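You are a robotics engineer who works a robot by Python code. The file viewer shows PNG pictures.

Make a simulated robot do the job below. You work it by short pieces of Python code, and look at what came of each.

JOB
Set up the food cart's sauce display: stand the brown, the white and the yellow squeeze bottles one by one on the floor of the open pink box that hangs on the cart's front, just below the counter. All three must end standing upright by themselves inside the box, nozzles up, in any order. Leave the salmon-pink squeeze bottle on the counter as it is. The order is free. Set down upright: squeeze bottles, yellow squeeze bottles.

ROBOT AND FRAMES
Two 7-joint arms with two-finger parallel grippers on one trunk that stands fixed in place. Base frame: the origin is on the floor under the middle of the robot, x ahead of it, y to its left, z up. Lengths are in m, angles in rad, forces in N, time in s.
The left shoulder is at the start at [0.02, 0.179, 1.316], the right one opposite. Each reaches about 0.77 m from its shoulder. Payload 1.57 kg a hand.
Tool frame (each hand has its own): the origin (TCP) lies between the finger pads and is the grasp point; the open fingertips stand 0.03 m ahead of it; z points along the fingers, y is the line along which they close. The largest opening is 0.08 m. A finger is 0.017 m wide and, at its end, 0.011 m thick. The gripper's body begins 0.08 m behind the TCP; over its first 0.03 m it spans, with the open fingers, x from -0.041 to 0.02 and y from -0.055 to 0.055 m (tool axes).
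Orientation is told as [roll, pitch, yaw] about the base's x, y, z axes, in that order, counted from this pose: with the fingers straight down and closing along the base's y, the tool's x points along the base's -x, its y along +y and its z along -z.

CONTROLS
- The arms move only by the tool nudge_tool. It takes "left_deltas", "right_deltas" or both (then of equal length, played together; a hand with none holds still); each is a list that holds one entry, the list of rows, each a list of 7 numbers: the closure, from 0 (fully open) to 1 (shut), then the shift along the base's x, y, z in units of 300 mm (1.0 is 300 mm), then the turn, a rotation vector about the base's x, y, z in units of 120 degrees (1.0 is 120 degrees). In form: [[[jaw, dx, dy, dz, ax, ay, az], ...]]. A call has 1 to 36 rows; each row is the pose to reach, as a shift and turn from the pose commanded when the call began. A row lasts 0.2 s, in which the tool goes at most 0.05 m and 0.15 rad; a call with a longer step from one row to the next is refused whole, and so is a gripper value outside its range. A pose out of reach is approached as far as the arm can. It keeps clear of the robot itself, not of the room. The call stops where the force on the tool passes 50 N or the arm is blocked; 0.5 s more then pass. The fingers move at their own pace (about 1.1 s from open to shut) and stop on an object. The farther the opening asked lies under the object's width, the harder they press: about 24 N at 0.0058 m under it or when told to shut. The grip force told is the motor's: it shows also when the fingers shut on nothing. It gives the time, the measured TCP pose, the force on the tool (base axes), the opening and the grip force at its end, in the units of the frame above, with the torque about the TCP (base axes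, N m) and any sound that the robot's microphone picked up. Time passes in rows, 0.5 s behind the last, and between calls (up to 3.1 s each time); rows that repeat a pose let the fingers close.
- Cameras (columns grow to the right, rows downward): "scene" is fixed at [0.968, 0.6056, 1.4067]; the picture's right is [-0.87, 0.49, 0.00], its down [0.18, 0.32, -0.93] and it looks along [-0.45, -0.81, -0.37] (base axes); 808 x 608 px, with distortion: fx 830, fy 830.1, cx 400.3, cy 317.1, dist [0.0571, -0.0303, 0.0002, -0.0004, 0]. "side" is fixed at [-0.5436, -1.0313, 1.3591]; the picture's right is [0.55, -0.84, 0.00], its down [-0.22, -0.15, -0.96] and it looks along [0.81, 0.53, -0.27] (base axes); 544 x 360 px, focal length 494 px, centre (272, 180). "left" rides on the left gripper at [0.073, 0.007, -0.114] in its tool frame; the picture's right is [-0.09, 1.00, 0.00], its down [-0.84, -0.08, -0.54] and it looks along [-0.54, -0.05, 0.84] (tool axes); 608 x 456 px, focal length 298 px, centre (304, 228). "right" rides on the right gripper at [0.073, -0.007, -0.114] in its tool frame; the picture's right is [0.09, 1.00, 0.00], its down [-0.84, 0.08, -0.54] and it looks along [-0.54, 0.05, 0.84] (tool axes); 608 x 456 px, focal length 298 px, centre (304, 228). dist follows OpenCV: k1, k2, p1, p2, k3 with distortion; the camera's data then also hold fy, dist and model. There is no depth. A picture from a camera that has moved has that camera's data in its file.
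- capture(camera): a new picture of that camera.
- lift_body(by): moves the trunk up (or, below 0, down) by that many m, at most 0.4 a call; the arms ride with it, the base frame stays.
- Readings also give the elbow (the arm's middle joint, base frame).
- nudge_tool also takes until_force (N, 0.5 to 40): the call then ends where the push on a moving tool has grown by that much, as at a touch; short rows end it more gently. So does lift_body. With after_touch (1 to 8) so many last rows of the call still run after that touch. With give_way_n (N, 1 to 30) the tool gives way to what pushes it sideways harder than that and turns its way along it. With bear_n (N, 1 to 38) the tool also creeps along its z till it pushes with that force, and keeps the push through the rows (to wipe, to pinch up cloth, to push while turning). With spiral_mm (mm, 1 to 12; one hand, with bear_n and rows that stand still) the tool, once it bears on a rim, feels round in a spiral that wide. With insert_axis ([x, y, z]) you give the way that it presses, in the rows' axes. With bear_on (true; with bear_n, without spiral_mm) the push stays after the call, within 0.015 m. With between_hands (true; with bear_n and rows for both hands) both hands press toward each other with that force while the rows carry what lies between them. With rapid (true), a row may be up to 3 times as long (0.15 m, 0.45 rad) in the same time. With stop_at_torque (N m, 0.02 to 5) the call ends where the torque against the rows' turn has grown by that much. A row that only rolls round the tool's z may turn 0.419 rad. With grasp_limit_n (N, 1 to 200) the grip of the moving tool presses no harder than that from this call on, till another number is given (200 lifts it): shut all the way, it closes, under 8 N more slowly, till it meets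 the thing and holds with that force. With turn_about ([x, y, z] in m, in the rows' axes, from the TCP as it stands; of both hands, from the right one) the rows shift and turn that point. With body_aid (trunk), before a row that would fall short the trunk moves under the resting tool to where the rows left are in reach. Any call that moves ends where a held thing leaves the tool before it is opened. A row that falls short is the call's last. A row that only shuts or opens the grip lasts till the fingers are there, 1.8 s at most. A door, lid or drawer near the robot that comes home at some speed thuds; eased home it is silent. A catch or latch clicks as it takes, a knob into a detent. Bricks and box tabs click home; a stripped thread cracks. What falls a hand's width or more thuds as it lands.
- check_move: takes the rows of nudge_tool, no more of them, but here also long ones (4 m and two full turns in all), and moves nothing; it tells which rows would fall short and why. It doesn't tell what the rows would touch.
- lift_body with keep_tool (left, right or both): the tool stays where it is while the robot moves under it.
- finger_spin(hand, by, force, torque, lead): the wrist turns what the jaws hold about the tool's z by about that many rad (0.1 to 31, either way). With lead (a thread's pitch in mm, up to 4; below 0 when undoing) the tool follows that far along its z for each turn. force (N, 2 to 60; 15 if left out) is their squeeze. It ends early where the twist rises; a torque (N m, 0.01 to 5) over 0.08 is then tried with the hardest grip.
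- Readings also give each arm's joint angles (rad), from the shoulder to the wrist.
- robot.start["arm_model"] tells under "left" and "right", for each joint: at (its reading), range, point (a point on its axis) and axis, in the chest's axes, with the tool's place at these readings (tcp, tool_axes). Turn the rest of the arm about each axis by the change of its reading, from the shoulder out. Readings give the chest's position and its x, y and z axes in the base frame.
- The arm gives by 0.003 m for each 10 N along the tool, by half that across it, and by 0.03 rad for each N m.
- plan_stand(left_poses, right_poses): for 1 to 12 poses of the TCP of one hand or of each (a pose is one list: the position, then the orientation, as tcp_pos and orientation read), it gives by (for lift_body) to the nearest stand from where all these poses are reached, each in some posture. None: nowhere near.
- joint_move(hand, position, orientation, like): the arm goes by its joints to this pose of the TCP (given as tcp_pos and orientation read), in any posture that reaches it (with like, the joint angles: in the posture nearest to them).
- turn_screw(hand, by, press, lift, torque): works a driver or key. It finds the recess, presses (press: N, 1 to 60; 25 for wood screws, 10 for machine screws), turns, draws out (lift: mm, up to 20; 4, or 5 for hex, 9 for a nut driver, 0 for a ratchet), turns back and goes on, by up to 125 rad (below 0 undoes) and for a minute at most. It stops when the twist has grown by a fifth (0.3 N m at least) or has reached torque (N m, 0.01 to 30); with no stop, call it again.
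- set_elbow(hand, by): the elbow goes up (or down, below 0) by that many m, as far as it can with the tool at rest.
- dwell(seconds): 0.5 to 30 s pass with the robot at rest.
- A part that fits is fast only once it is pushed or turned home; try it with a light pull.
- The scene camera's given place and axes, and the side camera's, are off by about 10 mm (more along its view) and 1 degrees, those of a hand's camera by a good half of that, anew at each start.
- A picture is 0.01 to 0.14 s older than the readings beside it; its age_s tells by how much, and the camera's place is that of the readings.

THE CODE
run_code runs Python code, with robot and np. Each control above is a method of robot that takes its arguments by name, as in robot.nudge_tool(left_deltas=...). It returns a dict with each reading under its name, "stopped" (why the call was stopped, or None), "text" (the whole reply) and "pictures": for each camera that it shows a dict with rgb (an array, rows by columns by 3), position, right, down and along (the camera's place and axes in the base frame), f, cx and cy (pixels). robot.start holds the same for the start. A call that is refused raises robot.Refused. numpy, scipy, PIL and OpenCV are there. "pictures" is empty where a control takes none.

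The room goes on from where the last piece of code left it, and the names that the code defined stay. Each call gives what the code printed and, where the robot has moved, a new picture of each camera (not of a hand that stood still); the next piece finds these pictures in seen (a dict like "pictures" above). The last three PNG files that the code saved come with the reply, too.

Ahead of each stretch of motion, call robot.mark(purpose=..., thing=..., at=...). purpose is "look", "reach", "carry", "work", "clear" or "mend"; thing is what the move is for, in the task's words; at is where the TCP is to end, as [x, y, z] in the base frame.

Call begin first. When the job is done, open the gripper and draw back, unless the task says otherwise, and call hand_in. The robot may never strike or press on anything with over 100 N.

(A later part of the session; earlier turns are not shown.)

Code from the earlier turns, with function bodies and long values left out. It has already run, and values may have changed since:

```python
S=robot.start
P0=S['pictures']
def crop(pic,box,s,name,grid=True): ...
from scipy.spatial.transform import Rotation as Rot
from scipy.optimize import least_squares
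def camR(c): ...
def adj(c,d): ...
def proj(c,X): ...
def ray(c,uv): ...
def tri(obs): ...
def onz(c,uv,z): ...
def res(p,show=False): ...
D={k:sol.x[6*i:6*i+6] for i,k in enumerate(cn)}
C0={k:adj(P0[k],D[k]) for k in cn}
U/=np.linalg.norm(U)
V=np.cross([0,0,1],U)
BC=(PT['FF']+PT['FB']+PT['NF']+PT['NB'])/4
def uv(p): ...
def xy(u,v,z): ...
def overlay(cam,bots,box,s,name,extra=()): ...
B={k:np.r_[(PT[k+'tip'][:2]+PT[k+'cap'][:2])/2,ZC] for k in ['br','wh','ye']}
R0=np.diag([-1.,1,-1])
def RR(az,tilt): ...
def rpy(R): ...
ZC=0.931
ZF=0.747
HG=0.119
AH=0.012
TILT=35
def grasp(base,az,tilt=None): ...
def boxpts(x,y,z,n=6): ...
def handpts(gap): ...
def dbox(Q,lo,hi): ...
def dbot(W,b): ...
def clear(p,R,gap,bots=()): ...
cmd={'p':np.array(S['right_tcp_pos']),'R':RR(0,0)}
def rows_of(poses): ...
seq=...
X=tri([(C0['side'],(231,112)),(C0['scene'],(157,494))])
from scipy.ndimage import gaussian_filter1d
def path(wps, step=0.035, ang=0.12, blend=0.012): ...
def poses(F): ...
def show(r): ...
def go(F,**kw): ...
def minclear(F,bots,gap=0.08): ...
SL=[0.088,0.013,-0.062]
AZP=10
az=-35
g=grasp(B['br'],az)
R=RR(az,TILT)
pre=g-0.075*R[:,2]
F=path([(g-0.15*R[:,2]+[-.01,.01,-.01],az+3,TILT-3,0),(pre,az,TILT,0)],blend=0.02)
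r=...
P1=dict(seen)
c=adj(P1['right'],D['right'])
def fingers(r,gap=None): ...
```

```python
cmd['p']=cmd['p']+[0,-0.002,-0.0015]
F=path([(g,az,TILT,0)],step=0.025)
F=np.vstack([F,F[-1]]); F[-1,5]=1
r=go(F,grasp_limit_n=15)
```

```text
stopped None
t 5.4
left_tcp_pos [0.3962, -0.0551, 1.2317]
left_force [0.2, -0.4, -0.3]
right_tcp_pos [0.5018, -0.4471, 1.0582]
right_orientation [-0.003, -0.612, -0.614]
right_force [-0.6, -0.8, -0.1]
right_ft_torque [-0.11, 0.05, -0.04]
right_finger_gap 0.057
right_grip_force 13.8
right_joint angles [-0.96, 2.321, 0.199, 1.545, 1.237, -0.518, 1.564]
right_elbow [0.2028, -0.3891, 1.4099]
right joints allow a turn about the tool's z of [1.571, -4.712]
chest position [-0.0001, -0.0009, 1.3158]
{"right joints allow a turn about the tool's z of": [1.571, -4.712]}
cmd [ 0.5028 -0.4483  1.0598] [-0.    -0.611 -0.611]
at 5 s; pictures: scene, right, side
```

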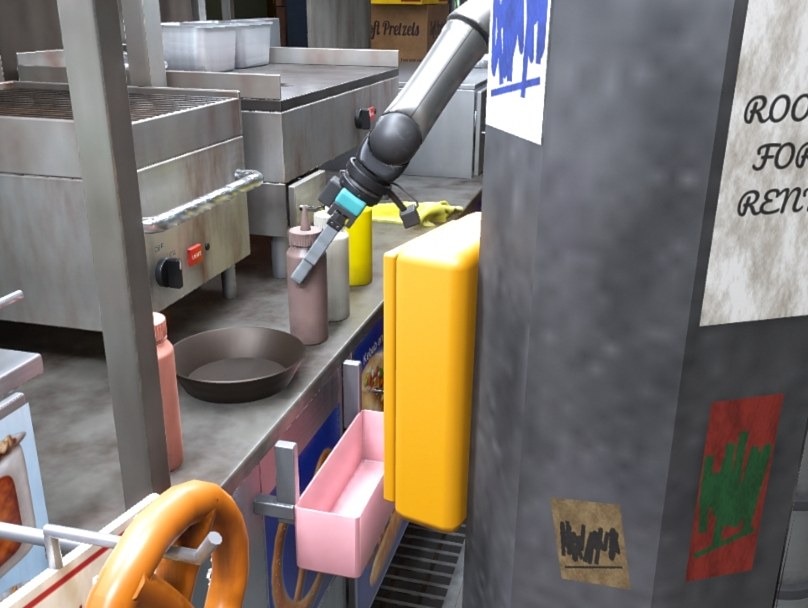

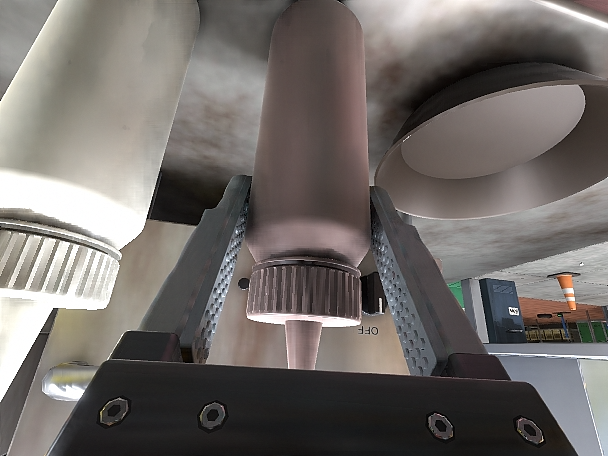

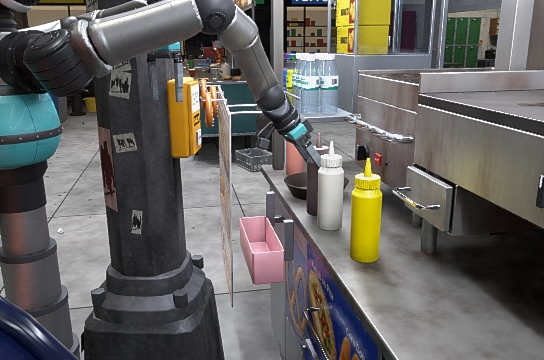

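```python
Pg=dict(seen); rg=r
def botclear(F,bots=()):
    a=np.linspace(0,2*np.pi,36); C=np.vstack([np.c_[.029*np.cos(a),.029*np.sin(a),0*a+h] for h in np.linspace(0,.14,15)]); o={}
    t=np.linspace(0,len(F)-1,len(F)*4); FF=np.stack([np.interp(t,np.arange(len(F)),F[:,i]) for i in range(6)],1)
    for f in FF:
        b=f[:3]-grasp([0,0,0],f[3],f[4]); W=C+b; Q=np.c_[(W-BC)@U,(W-BC)@V,W[:,2]]
        d=dict(ctr=dbox(Q,(-2,-1,.91),(.39,-.068,.932)),pn=dbox(Q,(-.135,-.09,.82),(-.118,-.041,.911)),pf=dbox(Q,(.115,-.09,.82),(.133,-.041,.911)),rim=dbox(Q,(-.134,-.041,.74),(.134,.041,.832)),
          pan=np.hypot(np.maximum(0,np.hypot(Q[:,0]-.01,Q[:,1]+.166)-.095),np.maximum(0,Q[:,2]-.975)).min())
        for i,x in enumerate(bots): d['b%d'%i]=dbot(W,np.array(x))
        for k,v in d.items(): o[k]=min(o.get(k,999),round(float(v)*1000))
    return o
def W(u,v,z,a,j=1): return (grasp(xy(u,v,z),a),a,TILT,j)
u0,v0,_=uv(B['br'])
F=path([W(u0,v0+.004,.975,az),W(-.10,-.015,.975,-22),W(SL[0]-.01,.003,.905,AZP),W(SL[0],0,.85,AZP)],blend=0.015)
a,b=minclear(F,[B['wh'],B['ye']],.058),botclear(F,[B['wh']]); print(len(F),a,b)
ck=robot.check_move(right_deltas=[rows_of(poses(F))])['text']; print(ck)
if min(*a.values(),*b.values())>8 and 'every row' in ck:
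    robot.mark(purpose='carry',thing='brown squeeze bottle',at=W(SL[0],0,ZF,AZP)[0].tolist())
    r=go(F)
```

```text
13 {'ctr': 37, 'front': 60, 'pn': 136, 'pf': 57, 'rim': 117, 'grill': 51, 'b0': 25, 'b1': 199} {'ctr': 11, 'pn': 33, 'pf': 20, 'rim': 18, 'pan': 35, 'b0': 42}
right hand would fall short: row 11, 12, 13 (row 11: joint 1, 2 at its end (1 is at the shoulder); short by 0.031 m and 0.052 rad; another posture of the arm reaches the last pose; with body_aid the robot looks for a place from which the rows are in reach)
at 5 s; pictures: scene, side
```

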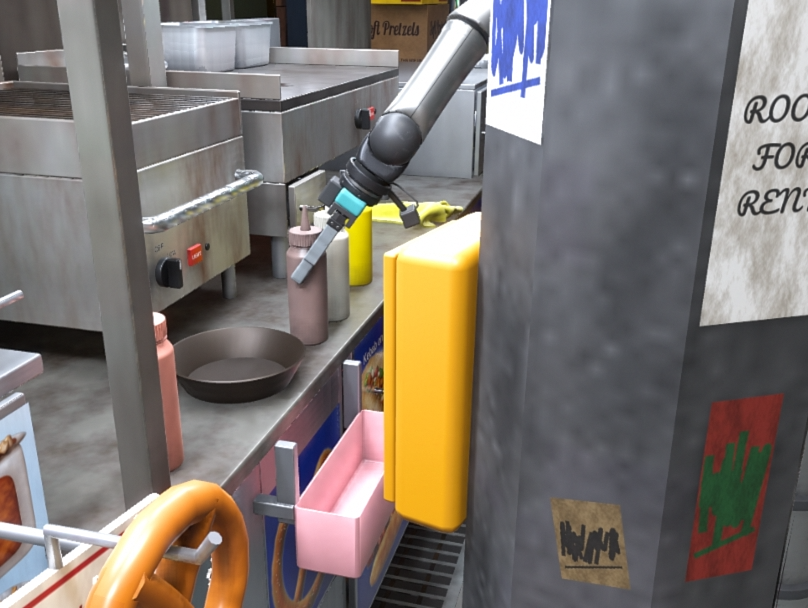

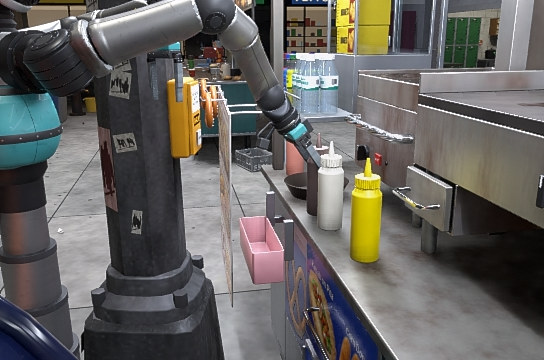

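```python
AM=S['arm_model']
def fk(q,hand='right',zc=1.316):
    m=AM[hand]; R=np.eye(3); t=np.zeros(3); pts=[]
    for i in range(7):
        p=np.array(m['point'][i]); pts.append(R@p+t)
        Ri=Rot.from_rotvec(np.array(m['axis'][i])*(q[i]-m['at'][i])).as_matrix()
        t=R@(p-Ri@p)+t; R=R@Ri
    o=np.array([0,-0.0008,zc])
    return R@np.array(m['tcp'])+t+o, R@np.array(m['tool_axes']).T, np.array(pts)+o
qn=np.array(rg['right_joint angles']); print(fk(qn)[0],fk(qn)[2][3])
lo,hi=np.array(AM['right']['range']).T
def ik(p,R,q0,zc=1.316,mg=0.05):
    def f(q):
        a,b,_=fk(q,zc=zc); return np.r_[a-p,0.3*Rot.from_matrix(b@R.T).as_rotvec(),0.001*(q-q0)]
    s=least_squares(f,np.clip(q0,lo+mg+1e-3,hi-mg-1e-3),bounds=(lo+mg,hi-mg)); return s.x,np.linalg.norm(s.fun[:6])
for u in SL:
  for dz in(0,-.1,-.15,-.2):
    q,e=ik(W(u,0,ZF,AZP)[0],RR(AZP,TILT),qn,1.316+dz); print(u,dz,q.round(2),round(e,4))
q,e=ik(W(SL[0],0,ZF,AZP)[0],RR(AZP,TILT),np.array([.8,.3,-1,1,0,0,1.])); print('other',q.round(2),e,fk(q)[2][3])
Fd=np.vstack([F,[[*W(SL[0],0,z,AZP)[0],AZP,TILT,1] for z in(.81,.78,ZF)]])
print(robot.check_move(right_deltas=[rows_of(poses(Fd))])['text'])
print(robot.check_move(right_deltas=[rows_of(seq[2:6])])['text'])
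print(robot.plan_stand(right_poses=[[*W(u,0,ZF,AZP)[0],*rpy(RR(AZP,TILT))] for u in SL]))
print(fk(S['left_joint angles'],'left')[2].round(3))
crop(seen['side'],(60,0,240,300),5,'a.png'); crop(P0['side'],(60,0,240,120),7,'b.png')
```

```text
[ 0.50266134 -0.44845784  1.05843227] [ 0.20195297 -0.38923899  1.40942266]
0.088 0 [-1.1   2.52  0.27  1.77  0.36 -0.22  2.01] 0.1584
0.088 -0.1 [-1.1   2.52  0.39  1.7   0.87 -0.26  1.5 ] 0.0807
0.088 -0.15 [-1.1   2.52  0.48  1.65  1.16 -0.32  1.21] 0.0463
0.088 -0.2 [-1.1   2.52  0.59  1.59  1.41 -0.42  0.95] 0.0166
0.013 0 [-1.1   2.52  0.13  1.8  -0.08 -0.24  2.44] 0.1218
0.013 -0.1 [-1.1   2.52  0.24  1.73  0.36 -0.22  2.01] 0.0363
0.013 -0.15 [-1.1   2.48  0.36  1.69  0.88 -0.25  1.46] 0.0
0.013 -0.2 [-0.93  2.52  0.27  1.75  1.21 -0.23  1.2 ] 0.0
-0.062 0 [-1.1   2.47  0.    1.83 -0.47 -0.3   2.77] 0.0951
-0.062 -0.1 [-1.1   2.52  0.04  1.77 -0.46 -0.28  2.81] 0.0032
-0.062 -0.15 [-0.99  2.21  0.29  1.85  0.8  -0.3   1.3 ] 0.0
-0.062 -0.2 [-0.75  2.33  0.09  1.91  1.   -0.21  1.24] 0.0
other [ 0.84  0.54 -1.17  1.02  0.79 -0.67  0.42] 1.2511551234127775e-05 [ 0.22311328 -0.30633401  1.147479  ]
right hand would fall short: row 11, 12, 13, 14, 15, 16 (row 11: joint 1, 2 at its end (1 is at the shoulder); short by 0.031 m and 0.052 rad; another posture of the arm reaches the last pose; with body_aid the robot looks for a place from which the rows are in reach)
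right hand would fall short: row 3, 4 (row 3: joint 1, 2 at its end (1 is at the shoulder); short by 0.199 m and 0.0 rad; another posture of the arm reaches the last pose; with body_aid the robot looks for a place from which the rows are in reach)
{'stopped': None, 'text': 'by: -0.2', 'by': -0.2, 'pictures': {}}
[[ 0.02   0.112  1.316]
 [ 0.02   0.178  1.316]
 [ 0.105  0.19   1.332]
 [ 0.307  0.19   1.374]
 [ 0.354  0.116  1.398]
 [ 0.397 -0.056  1.44 ]
 [ 0.397 -0.056  1.385]]
at 5 s; pictures: scene, side, a.png, b.png
```

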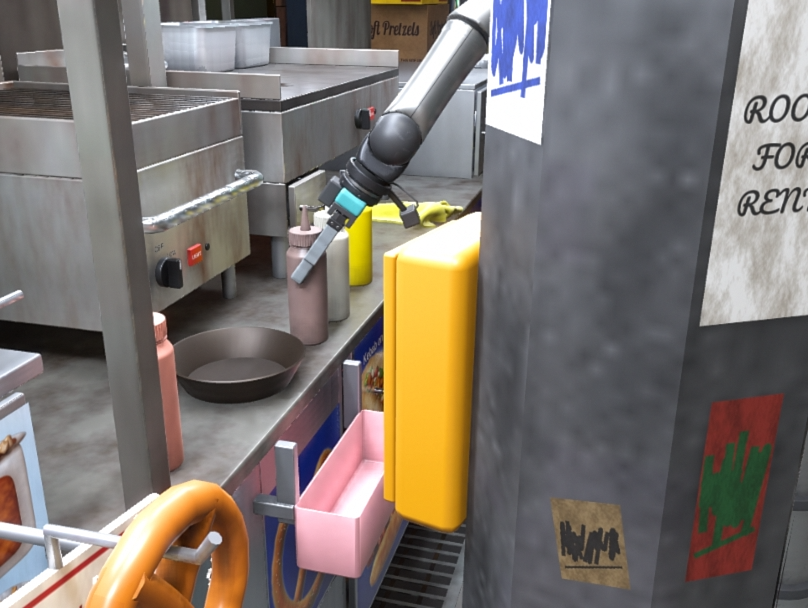

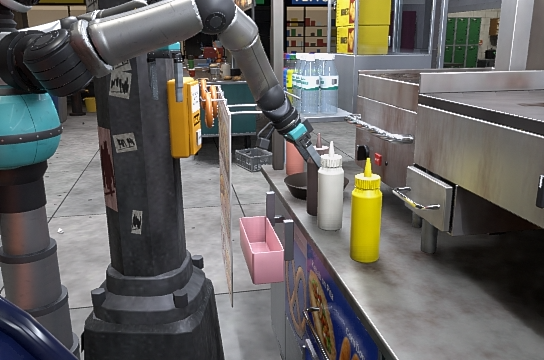

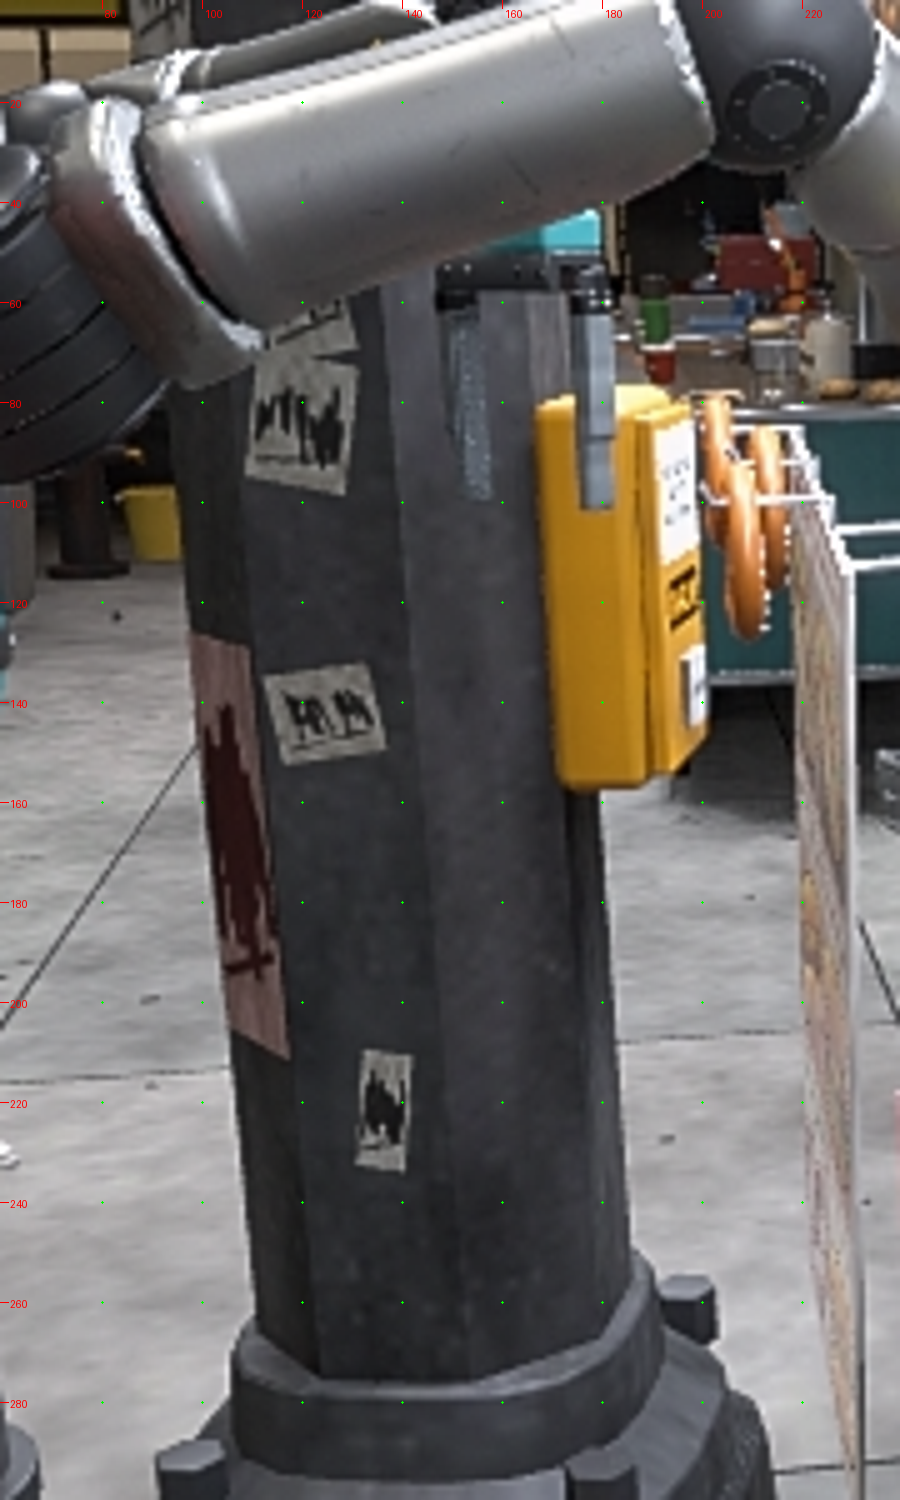

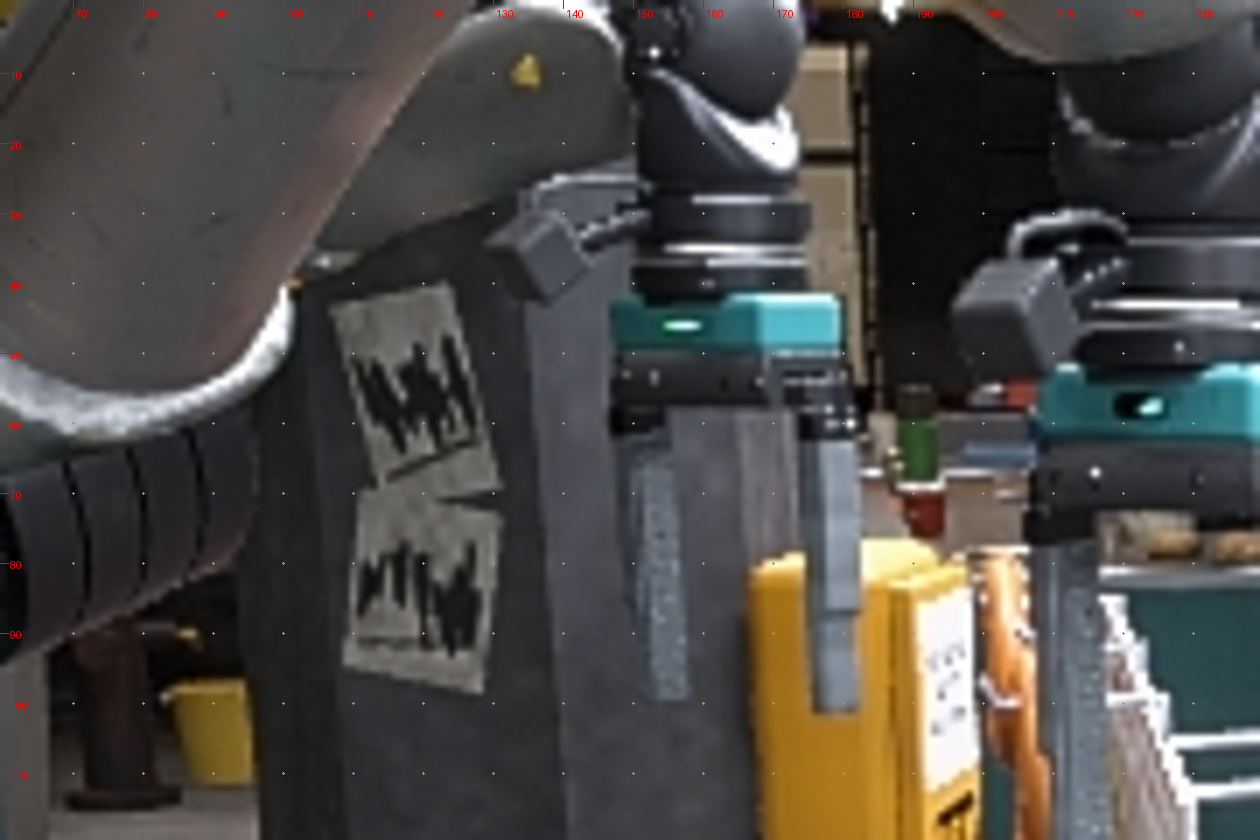

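```python
# edges of the octagonal post: (camera, pixel) lists per edge
edges={'A':[('side',(108,120)),('side',(123.5,274)),('side',(104,60)),('left',(423,66.5)),('left',(607,112)),('right',(535,164)),('right',(607,207))],
       'B':[('side',(137,70)),('side',(153.5,274)),('left',(382,96)),('left',(607,263)),('right',(494,179)),('right',(607,275))]}
for n,o in edges.items():
    def f(p):
        a=np.array([p[0],p[1],1.0]); d=np.array([p[2],p[3],1]); r=[]
        for k,px in o:
            oo,dd=ray(C0[k],px); nn=np.cross(d,dd); r.append((a-oo)@nn/np.linalg.norm(nn))
        return r
    s=least_squares(f,[.43,.15,0,0]); print(n,s.x.round(4),np.round(s.fun,4))
for n,o in {'st1':[('left',(490,151)),('side',(136.5,149))],'st2':[('left',(529,164.5)),('side',(133,132))],'st3':[('left',(602,117)),('side',(112.5,135))],'st4':[('left',(548,109.5)),('side',(116,152.5))]}.items():
    print(n,tri([(C0[k],p) for k,p in o]).round(4))
# could the arm change posture on a slightly wider arc instead?
for uu,vv,aa in[(-.16,.04,-35),(-.2,.04,-30),(-.24,.04,-20),(-.24,.02,0),(-.28,.03,0),(-.28,.08,-20),(-.33,.08,0)]:
    Ft=path([W(u0,v0+.004,.975,az),W(u0-.01,-.03,.975,az),W(uu,vv,.95,aa),W(0,.02,.9,AZP),W(SL[0],0,.87,AZP),W(SL[0],0,ZF,AZP)],step=.045,blend=0.015)
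    print(uu,vv,aa,len(Ft),robot.check_move(right_deltas=[rows_of(poses(Ft))])['text'][:110])
for dz in(-.22,-.24,-.26,-.28):
    print(dz,[ (ik(p,R_,qn,1.316+dz)[0].round(2).tolist(),round(ik(p,R_,qn,1.316+dz)[1],4)) for p,R_ in [(W(SL[0],0,ZF-.005,AZP)[0],RR(AZP,TILT)),(grasp(B['ye'],-45)+[0,0,.045],RR(-45,TILT)),(W(SL[0],0,.97,AZP)[0],RR(AZP,TILT))]])
```

```text
A [ 0.4035  0.1994 -0.0025 -0.0099] [-0.0026  0.0005  0.0018 -0.0008 -0.0009 -0.0003  0.0023]
B [0.4774 0.1447 0.084  0.1016] [ 0.0016  0.0002  0.0001 -0.0026 -0.0005  0.0011]
st1 [0.4416 0.132  1.0415]
st2 [0.4375 0.1371 1.0934]
st3 [0.405  0.1915 1.0842]
st4 [0.4084 0.1862 1.0305]
-0.16 0.04 -35 17 right hand would fall short: row 13, 14, 15, 16, 17 (row 13: joint 1, 2 at its end (1 is at the shoulder); sho
-0.2 0.04 -30 17 right hand would fall short: row 13, 14, 15, 16, 17 (row 13: joint 1, 2 at its end (1 is at the shoulder); sho
-0.24 0.04 -20 17 every row is in reach
-0.24 0.02 0 20 every row is in reach
-0.28 0.03 0 21 every row is in reach
-0.28 0.08 -20 19 every row is in reach
-0.33 0.08 0 22 every row is in reach
-0.22 [([-1.1, 2.52, 0.63, 1.57, 1.47, -0.47, 0.88], np.float64(0.0088)), ([0.31, 2.11, -0.4, 1.3, 1.85, -1.1, 0.39], np.float64(0.0)), ([-0.83, 2.51, 0.93, 1.34, 1.94, -1.01, 0.41], np.float64(0.0))]
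-0.24 [([-1.1, 2.52, 0.68, 1.54, 1.54, -0.53, 0.8], np.float64(0.0)), ([0.3, 2.08, -0.29, 1.25, 1.81, -1.19, 0.38], np.float64(0.0)), ([-0.84, 2.52, 1.0, 1.29, 1.93, -1.08, 0.38], np.float64(0.0))]
-0.26 [([-1.05, 2.52, 0.68, 1.54, 1.6, -0.55, 0.75], np.float64(0.0)), ([0.27, 2.05, -0.15, 1.18, 1.75, -1.29, 0.35], np.float64(0.0)), ([-0.87, 2.52, 1.12, 1.23, 1.88, -1.18, 0.37], np.float64(0.0))]
-0.28 [([-1.01, 2.51, 0.69, 1.54, 1.66, -0.58, 0.7], np.float64(0.0)), ([0.2, 2.01, 0.03, 1.11, 1.67, -1.39, 0.33], np.float64(0.0)), ([-0.96, 2.52, 1.34, 1.16, 1.76, -1.32, 0.36], np.float64(0.0001))]
at 5 s; pictures: scene, side
```

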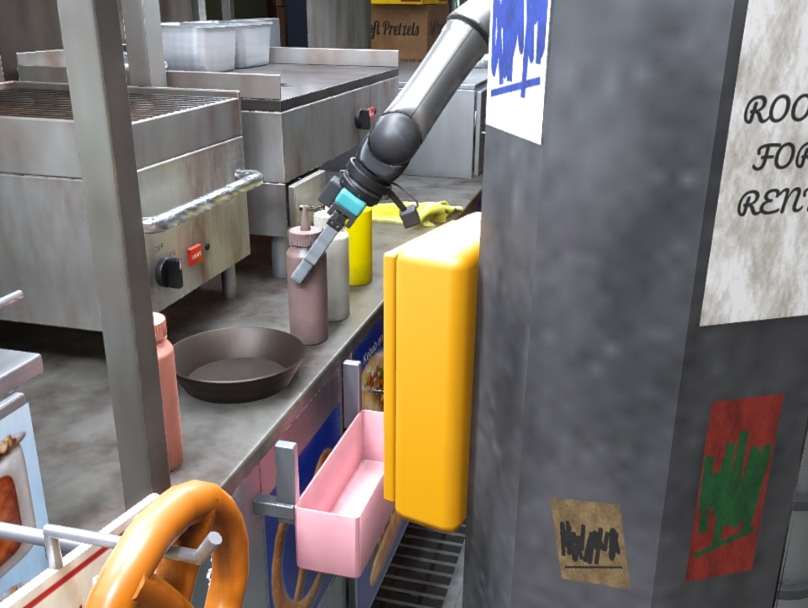

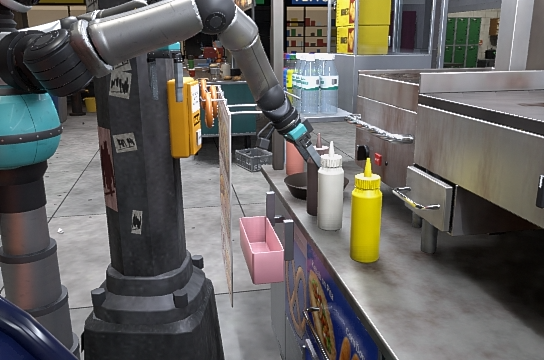

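```python
def Frow(w): return [*w[0],*w[1:]]
def back(w,d): return (w[0]-d*RR(w[1],w[2])[:,2],*w[1:])
def rest_for(k,a,u):
    ub,vb,_=uv(B[k]); G=W(ub,vb,ZC,a)
    return [back(G,.1),G,W(ub,vb,.975,a),W(ub+.04,0,.975,a+15),W(u,0,.94,AZP),W(u,0,ZF,AZP),back(W(u,0,ZF,AZP),.12)]
rest=[W(SL[0],0,ZF-.005,AZP),back(W(SL[0],0,ZF,AZP),.12)]+rest_for('wh',-20,SL[1])+rest_for('ye',-40,SL[2])
cands={}
for uu,vv,aa,zz in[(-.21,.03,-10,.96),(-.21,.04,0,.96),(-.23,.04,-20,.96),(-.23,.04,-10,.96),(-.23,.04,0,.96),(-.25,.04,-20,.96),(-.25,.04,-10,.96),(-.25,.05,0,.96),(-.27,.05,-10,.96)]:
    Ft=path([W(u0,v0+.002,.98,az),W(u0-.01,-.04,.98,az),W(uu,vv,zz,aa),W(-.08,.04,.93,AZP-3),W(SL[0]-.008,.003,.895,AZP),W(SL[0],0,.85,AZP)],step=.04,blend=0.015)
    cands[(uu,vv,aa)]=Ft
    print(uu,vv,aa,len(Ft),min(minclear(Ft,[B['wh'],B['ye']],.058).values()),botclear(Ft,[B['wh']]),robot.check_move(right_deltas=[rows_of(poses(np.vstack([Ft,[Frow(w) for w in rest]])[:36]))])['text'][:130])
```

```text
-0.21 0.03 -10 17 25 {'ctr': 13, 'pn': 35, 'pf': 20, 'rim': 18, 'pan': 36, 'b0': 42} every row is in reach
-0.21 0.04 0 18 25 {'ctr': 13, 'pn': 35, 'pf': 20, 'rim': 18, 'pan': 36, 'b0': 42} right hand would fall short: row 33, 34 (row 33: joint 1 at its end (1 is at the shoulder); short by 0.094 m and 0.0 rad; another 
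-0.23 0.04 -20 17 25 {'ctr': 13, 'pn': 35, 'pf': 20, 'rim': 18, 'pan': 36, 'b0': 42} every row is in reach
-0.23 0.04 -10 18 25 {'ctr': 13, 'pn': 35, 'pf': 20, 'rim': 18, 'pan': 36, 'b0': 42} every row is in reach
-0.23 0.04 0 19 25 {'ctr': 13, 'pn': 35, 'pf': 20, 'rim': 18, 'pan': 36, 'b0': 42} right hand would fall short: row 34, 35 (row 34: joint 1 at its end (1 is at the shoulder); short by 0.093 m and 0.0 rad; another 
-0.25 0.04 -20 18 25 {'ctr': 13, 'pn': 35, 'pf': 20, 'rim': 18, 'pan': 36, 'b0': 42} every row is in reach
-0.25 0.04 -10 18 25 {'ctr': 13, 'pn': 35, 'pf': 20, 'rim': 18, 'pan': 36, 'b0': 42} every row is in reach
-0.25 0.05 0 19 25 {'ctr': 13, 'pn': 35, 'pf': 20, 'rim': 18, 'pan': 36, 'b0': 42} right hand would fall short: row 34, 35 (row 34: joint 1 at its end (1 is at the shoulder); short by 0.093 m and 0.0 rad; another 
-0.27 0.05 -10 19 25 {'ctr': 13, 'pn': 35, 'pf': 20, 'rim': 18, 'pan': 36, 'b0': 42} every row is in reach
at 5 s; pictures: scene, side
```

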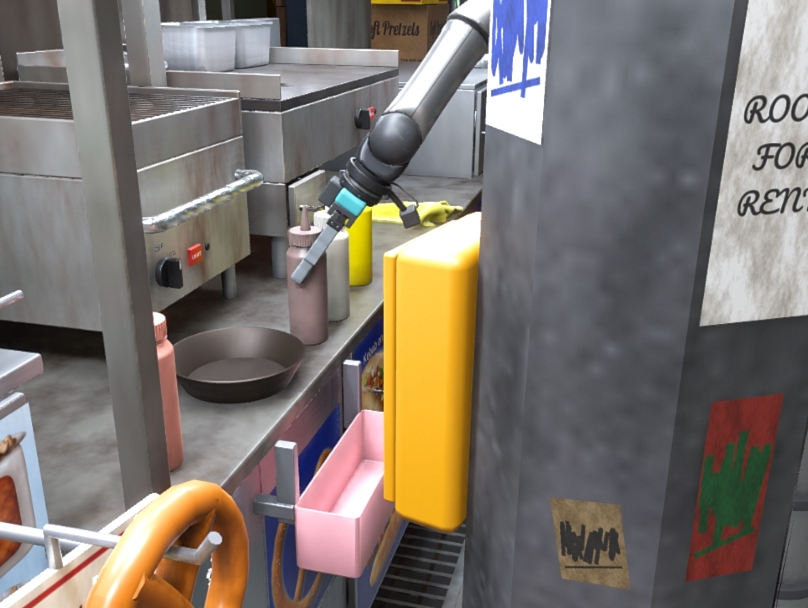

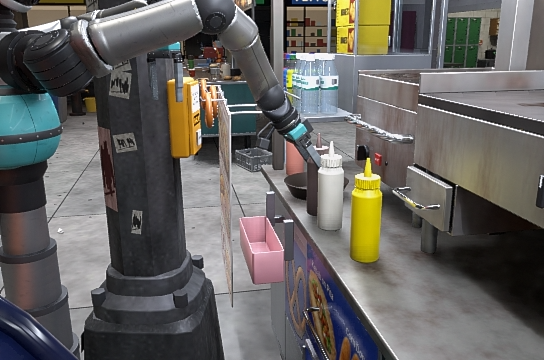

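```python
F=cands[(-.23,.04,-10)]
robot.mark(purpose='carry',thing='brown squeeze bottle',at=W(SL[0],0,ZF,AZP)[0].tolist())
r=go(F)
```

```text
stopped None
t 10.7
left_tcp_pos [0.3966, -0.0551, 1.2316]
left_force [-0.5, -0.7, -1.0]
right_tcp_pos [0.5787, -0.1988, 0.9785]
right_orientation [-0.001, -0.606, 0.177]
right_force [-0.4, 0.0, -4.7]
right_ft_torque [-0.02, 0.07, -0.04]
right_finger_gap 0.0567
right_grip_force 13.1
right_joint angles [0.717, 0.534, -0.665, 1.356, 0.635, -1.121, 0.278]
right_elbow [0.2052, -0.3117, 1.1355]
right joints allow a turn about the tool's z of [3.491, -4.189]
chest position [0.0003, -0.0009, 1.3156]
{"right joints allow a turn about the tool's z of": [3.491, -4.189]}
cmd [ 0.578  -0.2001  0.9788] [ 0.    -0.611  0.175]
at 11 s; pictures: scene, right, side
```

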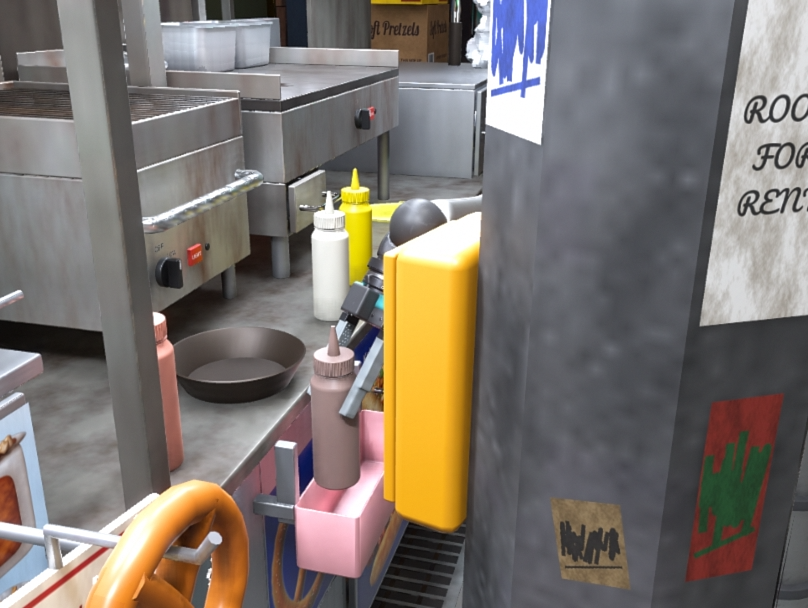

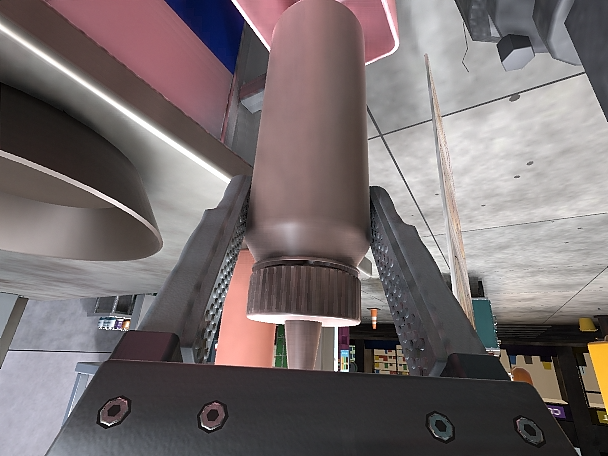

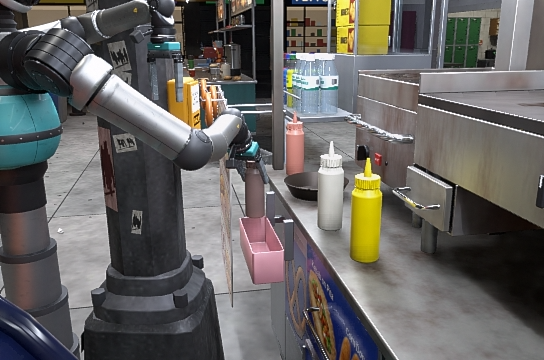

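```python
def pose(r): return np.array(r['right_tcp_pos']),Rot.from_euler('xyz',r['right_orientation']).as_matrix()@R0
def held(r,rg,b):
    p0,Ra=pose(rg); p,Rb=pose(r); return p+Rb@Ra.T@(b-p0)
rim=[np.array([xy(a*.134,b*.041,.8316) for a,b in[(1,1),(1,-1),(-1,-1),(-1,1),(1,1)]]),np.array([xy(a*.131,b*.038,ZF) for a,b in[(1,1),(1,-1),(-1,-1),(-1,1),(1,1)]])]
hb=held(r,rg,B['br']); print(uv(hb))
def views(bots,r):
    overlay(adj(seen['right'],D['right']),bots,(170,0,450,340),4,'a.png',rim)
    overlay(adj(seen['scene'],D['scene']),bots,(250,280,420,590),4,'b.png',rim)
    overlay(adj(seen['side'],D['side']),bots,(215,140,315,295),7,'c.png',rim)
views([hb],r)
```

```text
[ 8.98691274e-02 -1.09937796e-04  8.51251547e-01]
at 11 s; pictures: a.png, b.png, c.png
```

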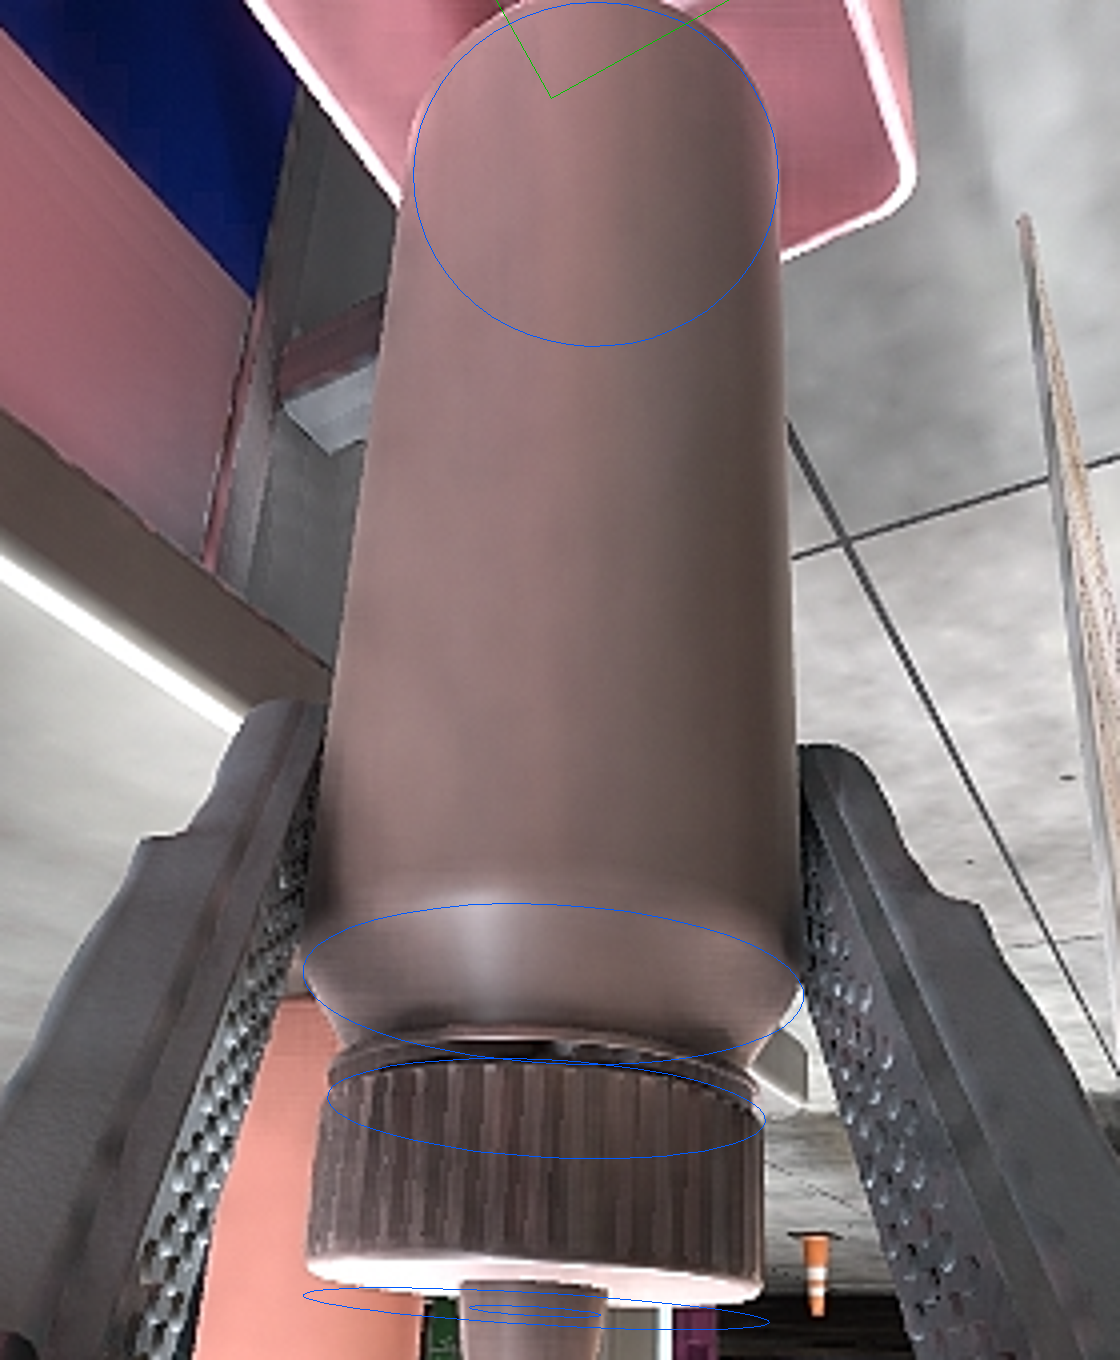

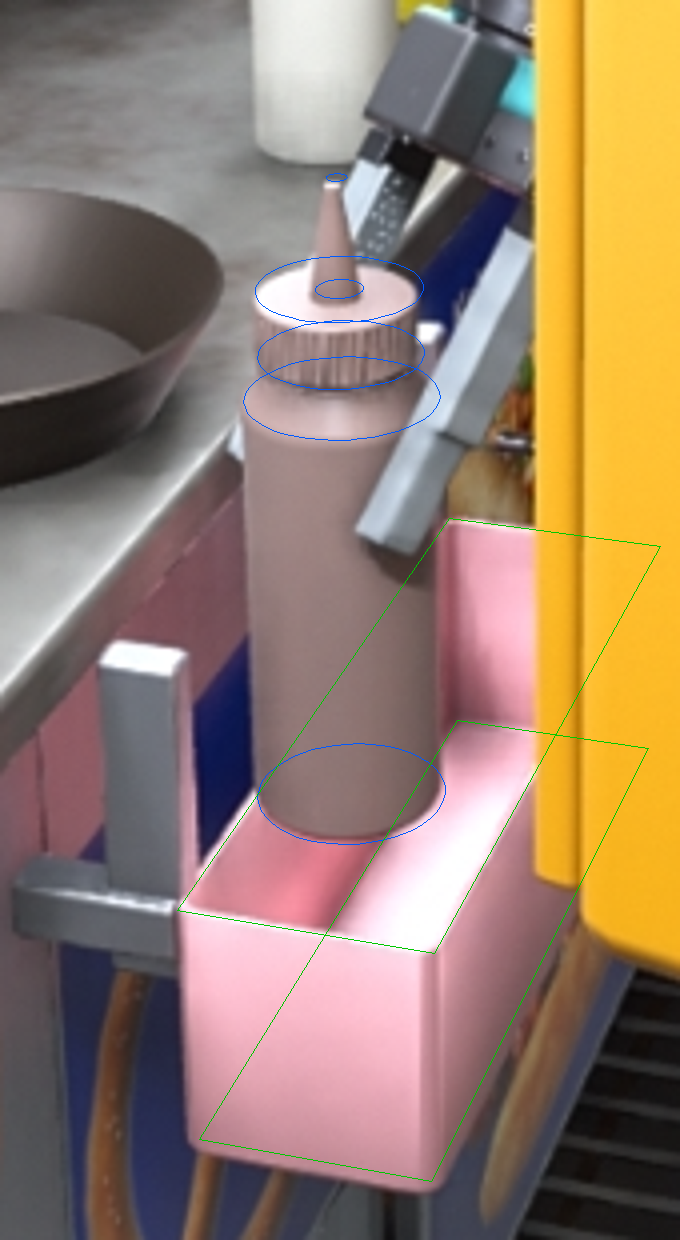

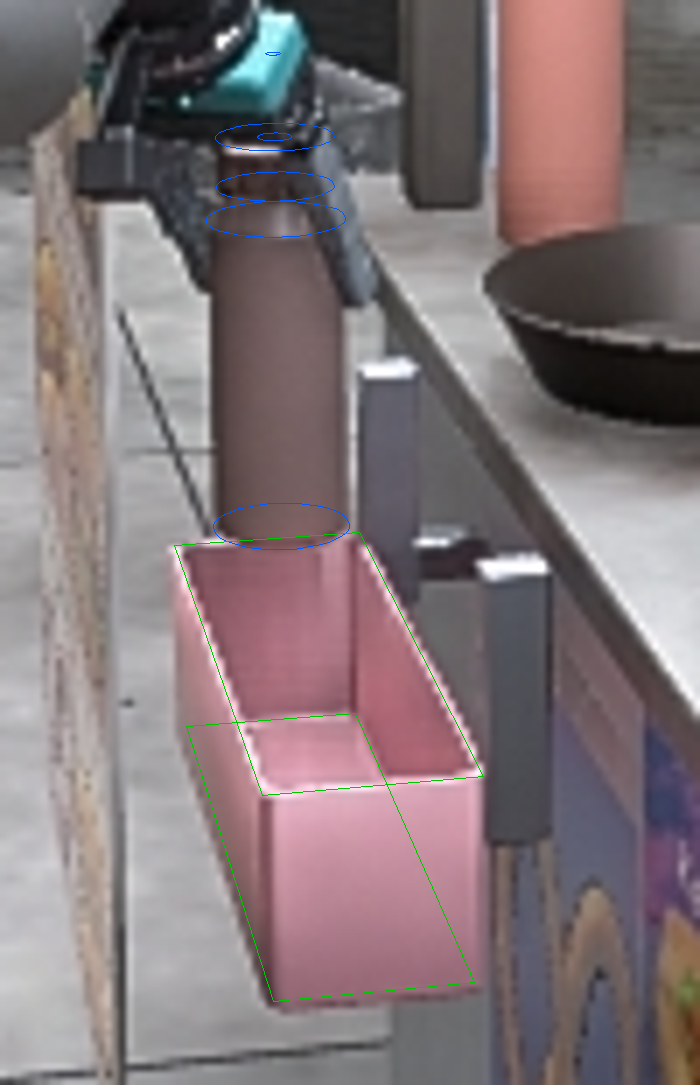

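```python
c=adj(seen['right'],D['right']); e=[uv(onz(c,p,.8316)).round(4) for p in[(366,63.5),(390,53.5),(396,35),(383,1),(233,1),(269,49)]]; print(e)
if e[0][0]>0.126:
    r=go(path([W(SL[0],0,ZF+.011,AZP)],step=0.025))
    zs=np.arange(ZF+.0095,ZF-.0061,-.0015)
    r=go(np.array([Frow(W(SL[0],0,z,AZP)) for z in zs]),until_force=3)
    print(uv(held(r,rg,B['br'])).round(4))
```

```text
[array([0.131 , 0.0178, 0.8316]), array([0.1313, 0.0356, 0.8316]), array([0.1198, 0.0429, 0.8316]), array([0.0947, 0.0416, 0.8316]), array([ 0.0498, -0.0403,  0.8316]), array([ 0.0869, -0.0398,  0.8316])]
stopped None
t 12.3
left_tcp_pos [0.3965, -0.0551, 1.2316]
left_force [0.2, 0.1, -0.3]
right_tcp_pos [0.5781, -0.1984, 0.886]
right_orientation [0.0, -0.608, 0.177]
right_force [-0.9, -0.2, -3.9]
right_ft_torque [0.0, 0.05, 0.03]
right_finger_gap 0.0567
right_grip_force 13.7
right_joint angles [0.656, 0.429, -0.695, 1.065, 0.599, -0.846, 0.185]
right_elbow [0.2056, -0.2839, 1.1112]
right joints allow a turn about the tool's z of [3.665, -4.538]
chest position [0.0003, -0.0009, 1.3156]
{"right joints allow a turn about the tool's z of": [3.665, -4.538]}
cmd [ 0.578  -0.2001  0.8868] [-0.    -0.611  0.175]
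stopped stopped in row 11 (right hand): the force on the tool changed by as much as was asked; the commanded pose now lies on the row's line, as far along as the tool got
t 15.1
left_tcp_pos [0.3963, -0.055, 1.2316]
left_force [-0.1, 0.0, -0.3]
right_tcp_pos [0.5783, -0.2003, 0.8736]
right_orientation [-0.001, -0.608, 0.176]
right_force [-0.1, 0.4, -1.8]
right_ft_torque [0.03, -0.05, 0.04]
right_finger_gap 0.0567
right_grip_force 13.7
right_joint angles [0.653, 0.41, -0.698, 1.011, 0.602, -0.803, 0.164]
right_elbow [0.205, -0.2773, 1.1131]
right joints allow a turn about the tool's z of [3.665, -4.538]
chest position [0.0001, -0.0008, 1.3156]
{"right joints allow a turn about the tool's z of": [3.665, -4.538], 'stopped in row 11 (right hand)': "the force on the tool changed by as much as was asked; the commanded pose now lies on the row's line, as far along as the tool got"}
cmd [ 0.5783 -0.2003  0.8736] [-0.    -0.611  0.175]
[ 0.0887 -0.001   0.7464]
at 15 s; pictures: scene, right, side
```

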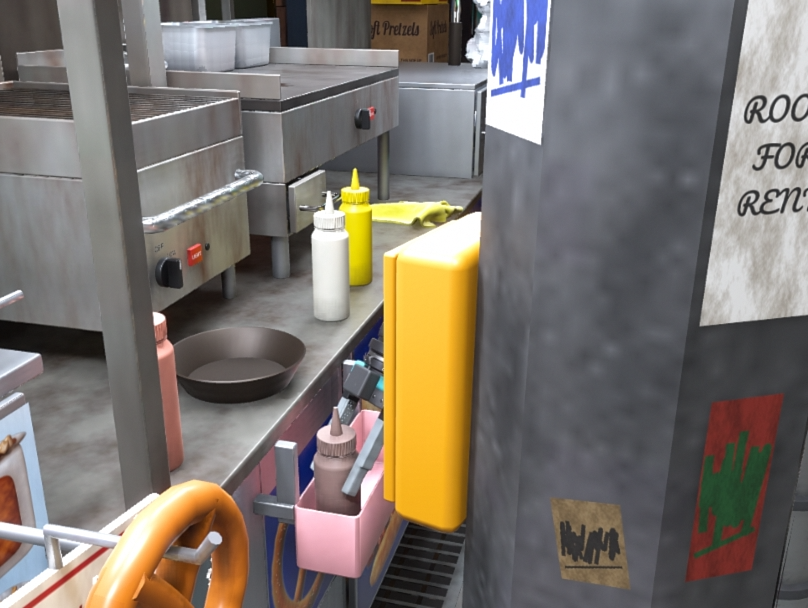

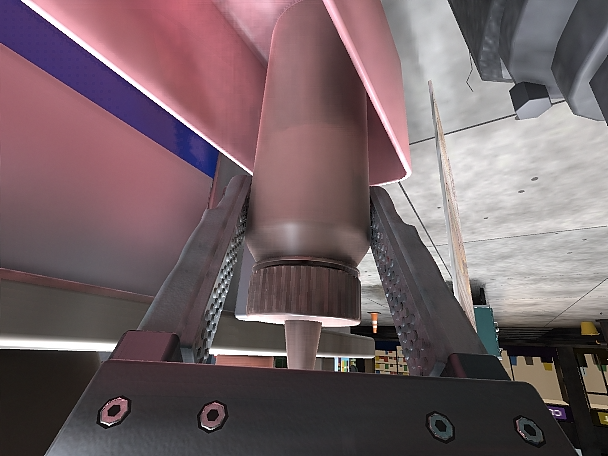

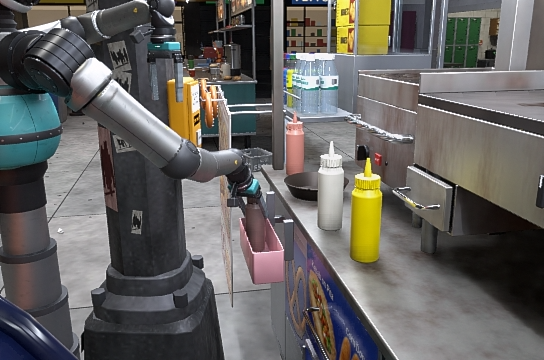

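```python
placed={'br':held(r,rg,B['br'])}; ZF=0.7455
def release_path(d=0.10,j=0.07):
    p=cmd['p'].copy(); a=cmd['az']; j0=cmd['jaw']; cmd['jaw']=j
    F=np.vstack([[*p,a,TILT,j],path([(p-d*cmd['R'][:,2],a,TILT,j)],step=.03)]); cmd['jaw']=j0; return F
def path_from(f,wps,**kw):
    sv=dict(cmd); cmd.update(p=f[:3],az=f[3],tilt=f[4],jaw=f[5]); F=path(wps,**kw); cmd.update(sv); return F
az=-25; ub,vb,_=uv(B['wh']); G=W(ub,vb,ZC,az,0)
F1=release_path()
F2=path_from(F1[-1],[W(-.06,.045,.93,0,0),W(-.22,-.02,1.01,-20,0),back(G,.10),back(G,.07)],step=.04,blend=.015)
a=minclear(np.vstack([F1[2:],F2]),[B['wh'],B['ye'],placed['br']],.075); print(len(F1),len(F2),a)
rest=rest_for('wh',az,SL[1])[1:]+rest_for('ye',-40,SL[2])
ck=robot.check_move(right_deltas=[rows_of(poses(np.vstack([F1,F2,[Frow(w) for w in rest]])[:36]))])['text']; print(ck)
if min(a.values())>=6 and 'every row' in ck:
    robot.mark(purpose='clear',thing='brown squeeze bottle',at=F1[-1,:3].tolist()); r=go(F1)
    if not r['stopped']:
        robot.mark(purpose='reach',thing='white squeeze bottle',at=G[0].tolist()); r=go(F2)
```

```text
6 13 {'ctr': 34, 'front': 49, 'pn': 112, 'pf': 52, 'rim': 41, 'grill': 78, 'b0': 19, 'b1': 96, 'b2': 9}
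every row is in reach
stopped None
t 17.0
left_tcp_pos [0.3963, -0.055, 1.2316]
left_force [-0.2, -0.3, 0.3]
right_tcp_pos [0.5206, -0.2087, 0.9549]
right_orientation [-0.001, -0.607, 0.174]
right_force [-1.1, 0.0, -0.5]
right_ft_torque [-0.01, 0.01, 0.01]
right_finger_gap 0.0748
right_grip_force 0.0
right_joint angles [0.506, 0.651, -0.616, 1.607, 0.592, -1.114, 0.37]
right_elbow [0.1546, -0.3423, 1.1151]
right joints allow a turn about the tool's z of [3.491, -4.538]
chest position [-0.0, -0.0008, 1.3156]
{"right joints allow a turn about the tool's z of": [3.491, -4.538]}
cmd [ 0.5218 -0.2103  0.9555] [-0.    -0.611  0.175]
stopped None
t 20.0
left_tcp_pos [0.3964, -0.055, 1.2316]
left_force [0.1, -0.1, 0.2]
right_tcp_pos [0.3943, -0.5023, 1.1183]
right_orientation [0.004, -0.612, -0.436]
right_force [0.7, 0.6, -0.2]
right_ft_torque [0.05, 0.01, -0.02]
right_finger_gap 0.0777
right_grip_force 0.1
right_joint angles [-0.241, 1.203, 0.466, 1.859, 0.963, -1.332, 0.541]
right_elbow [0.0235, -0.456, 1.2218]
right joints allow a turn about the tool's z of [5.585, -3.665]
chest position [-0.0011, 0.0, 1.3169]
{"right joints allow a turn about the tool's z of": [5.585, -3.665]}
cmd [ 0.3947 -0.503   1.1172] [ 0.    -0.611 -0.436]
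at 20 s; pictures: scene, right, side
```

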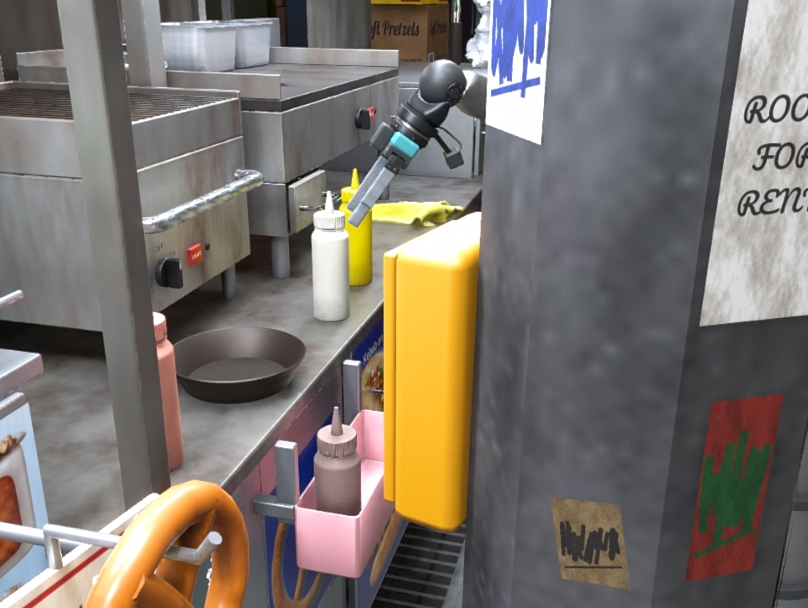

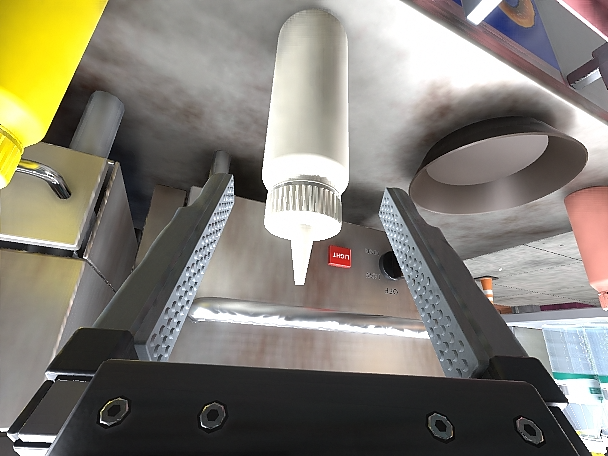

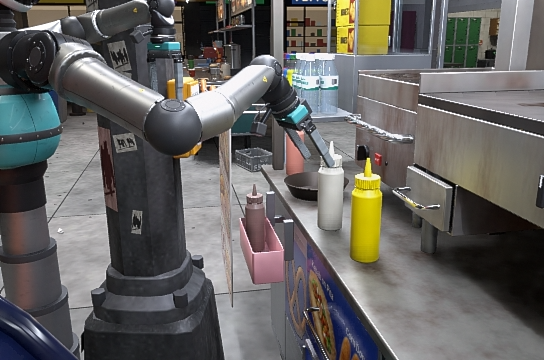

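```python
P2=dict(seen); c=adj(seen['right'],D['right'])
overlay(c,[B['wh'],B['ye']],(0,0,420,320),4,'a.png',fingers(r))
overlay(adj(seen['scene'],D['scene']),[placed['br']],(250,380,420,590),5,'b.png',rim)
print('white tip',tri([(c,(299.5,284.5)),(adj(P1['right'],D['right']),(114.5,262)),(C0['scene'],(328.3,190.5)),(C0['side'],(331.2,140.5))]).round(4),B['wh'])
```

```text
white tip [ 0.4368 -0.5233  1.1367] [ 0.43734986 -0.5228289   0.931     ]
at 20 s; pictures: a.png, b.png
```

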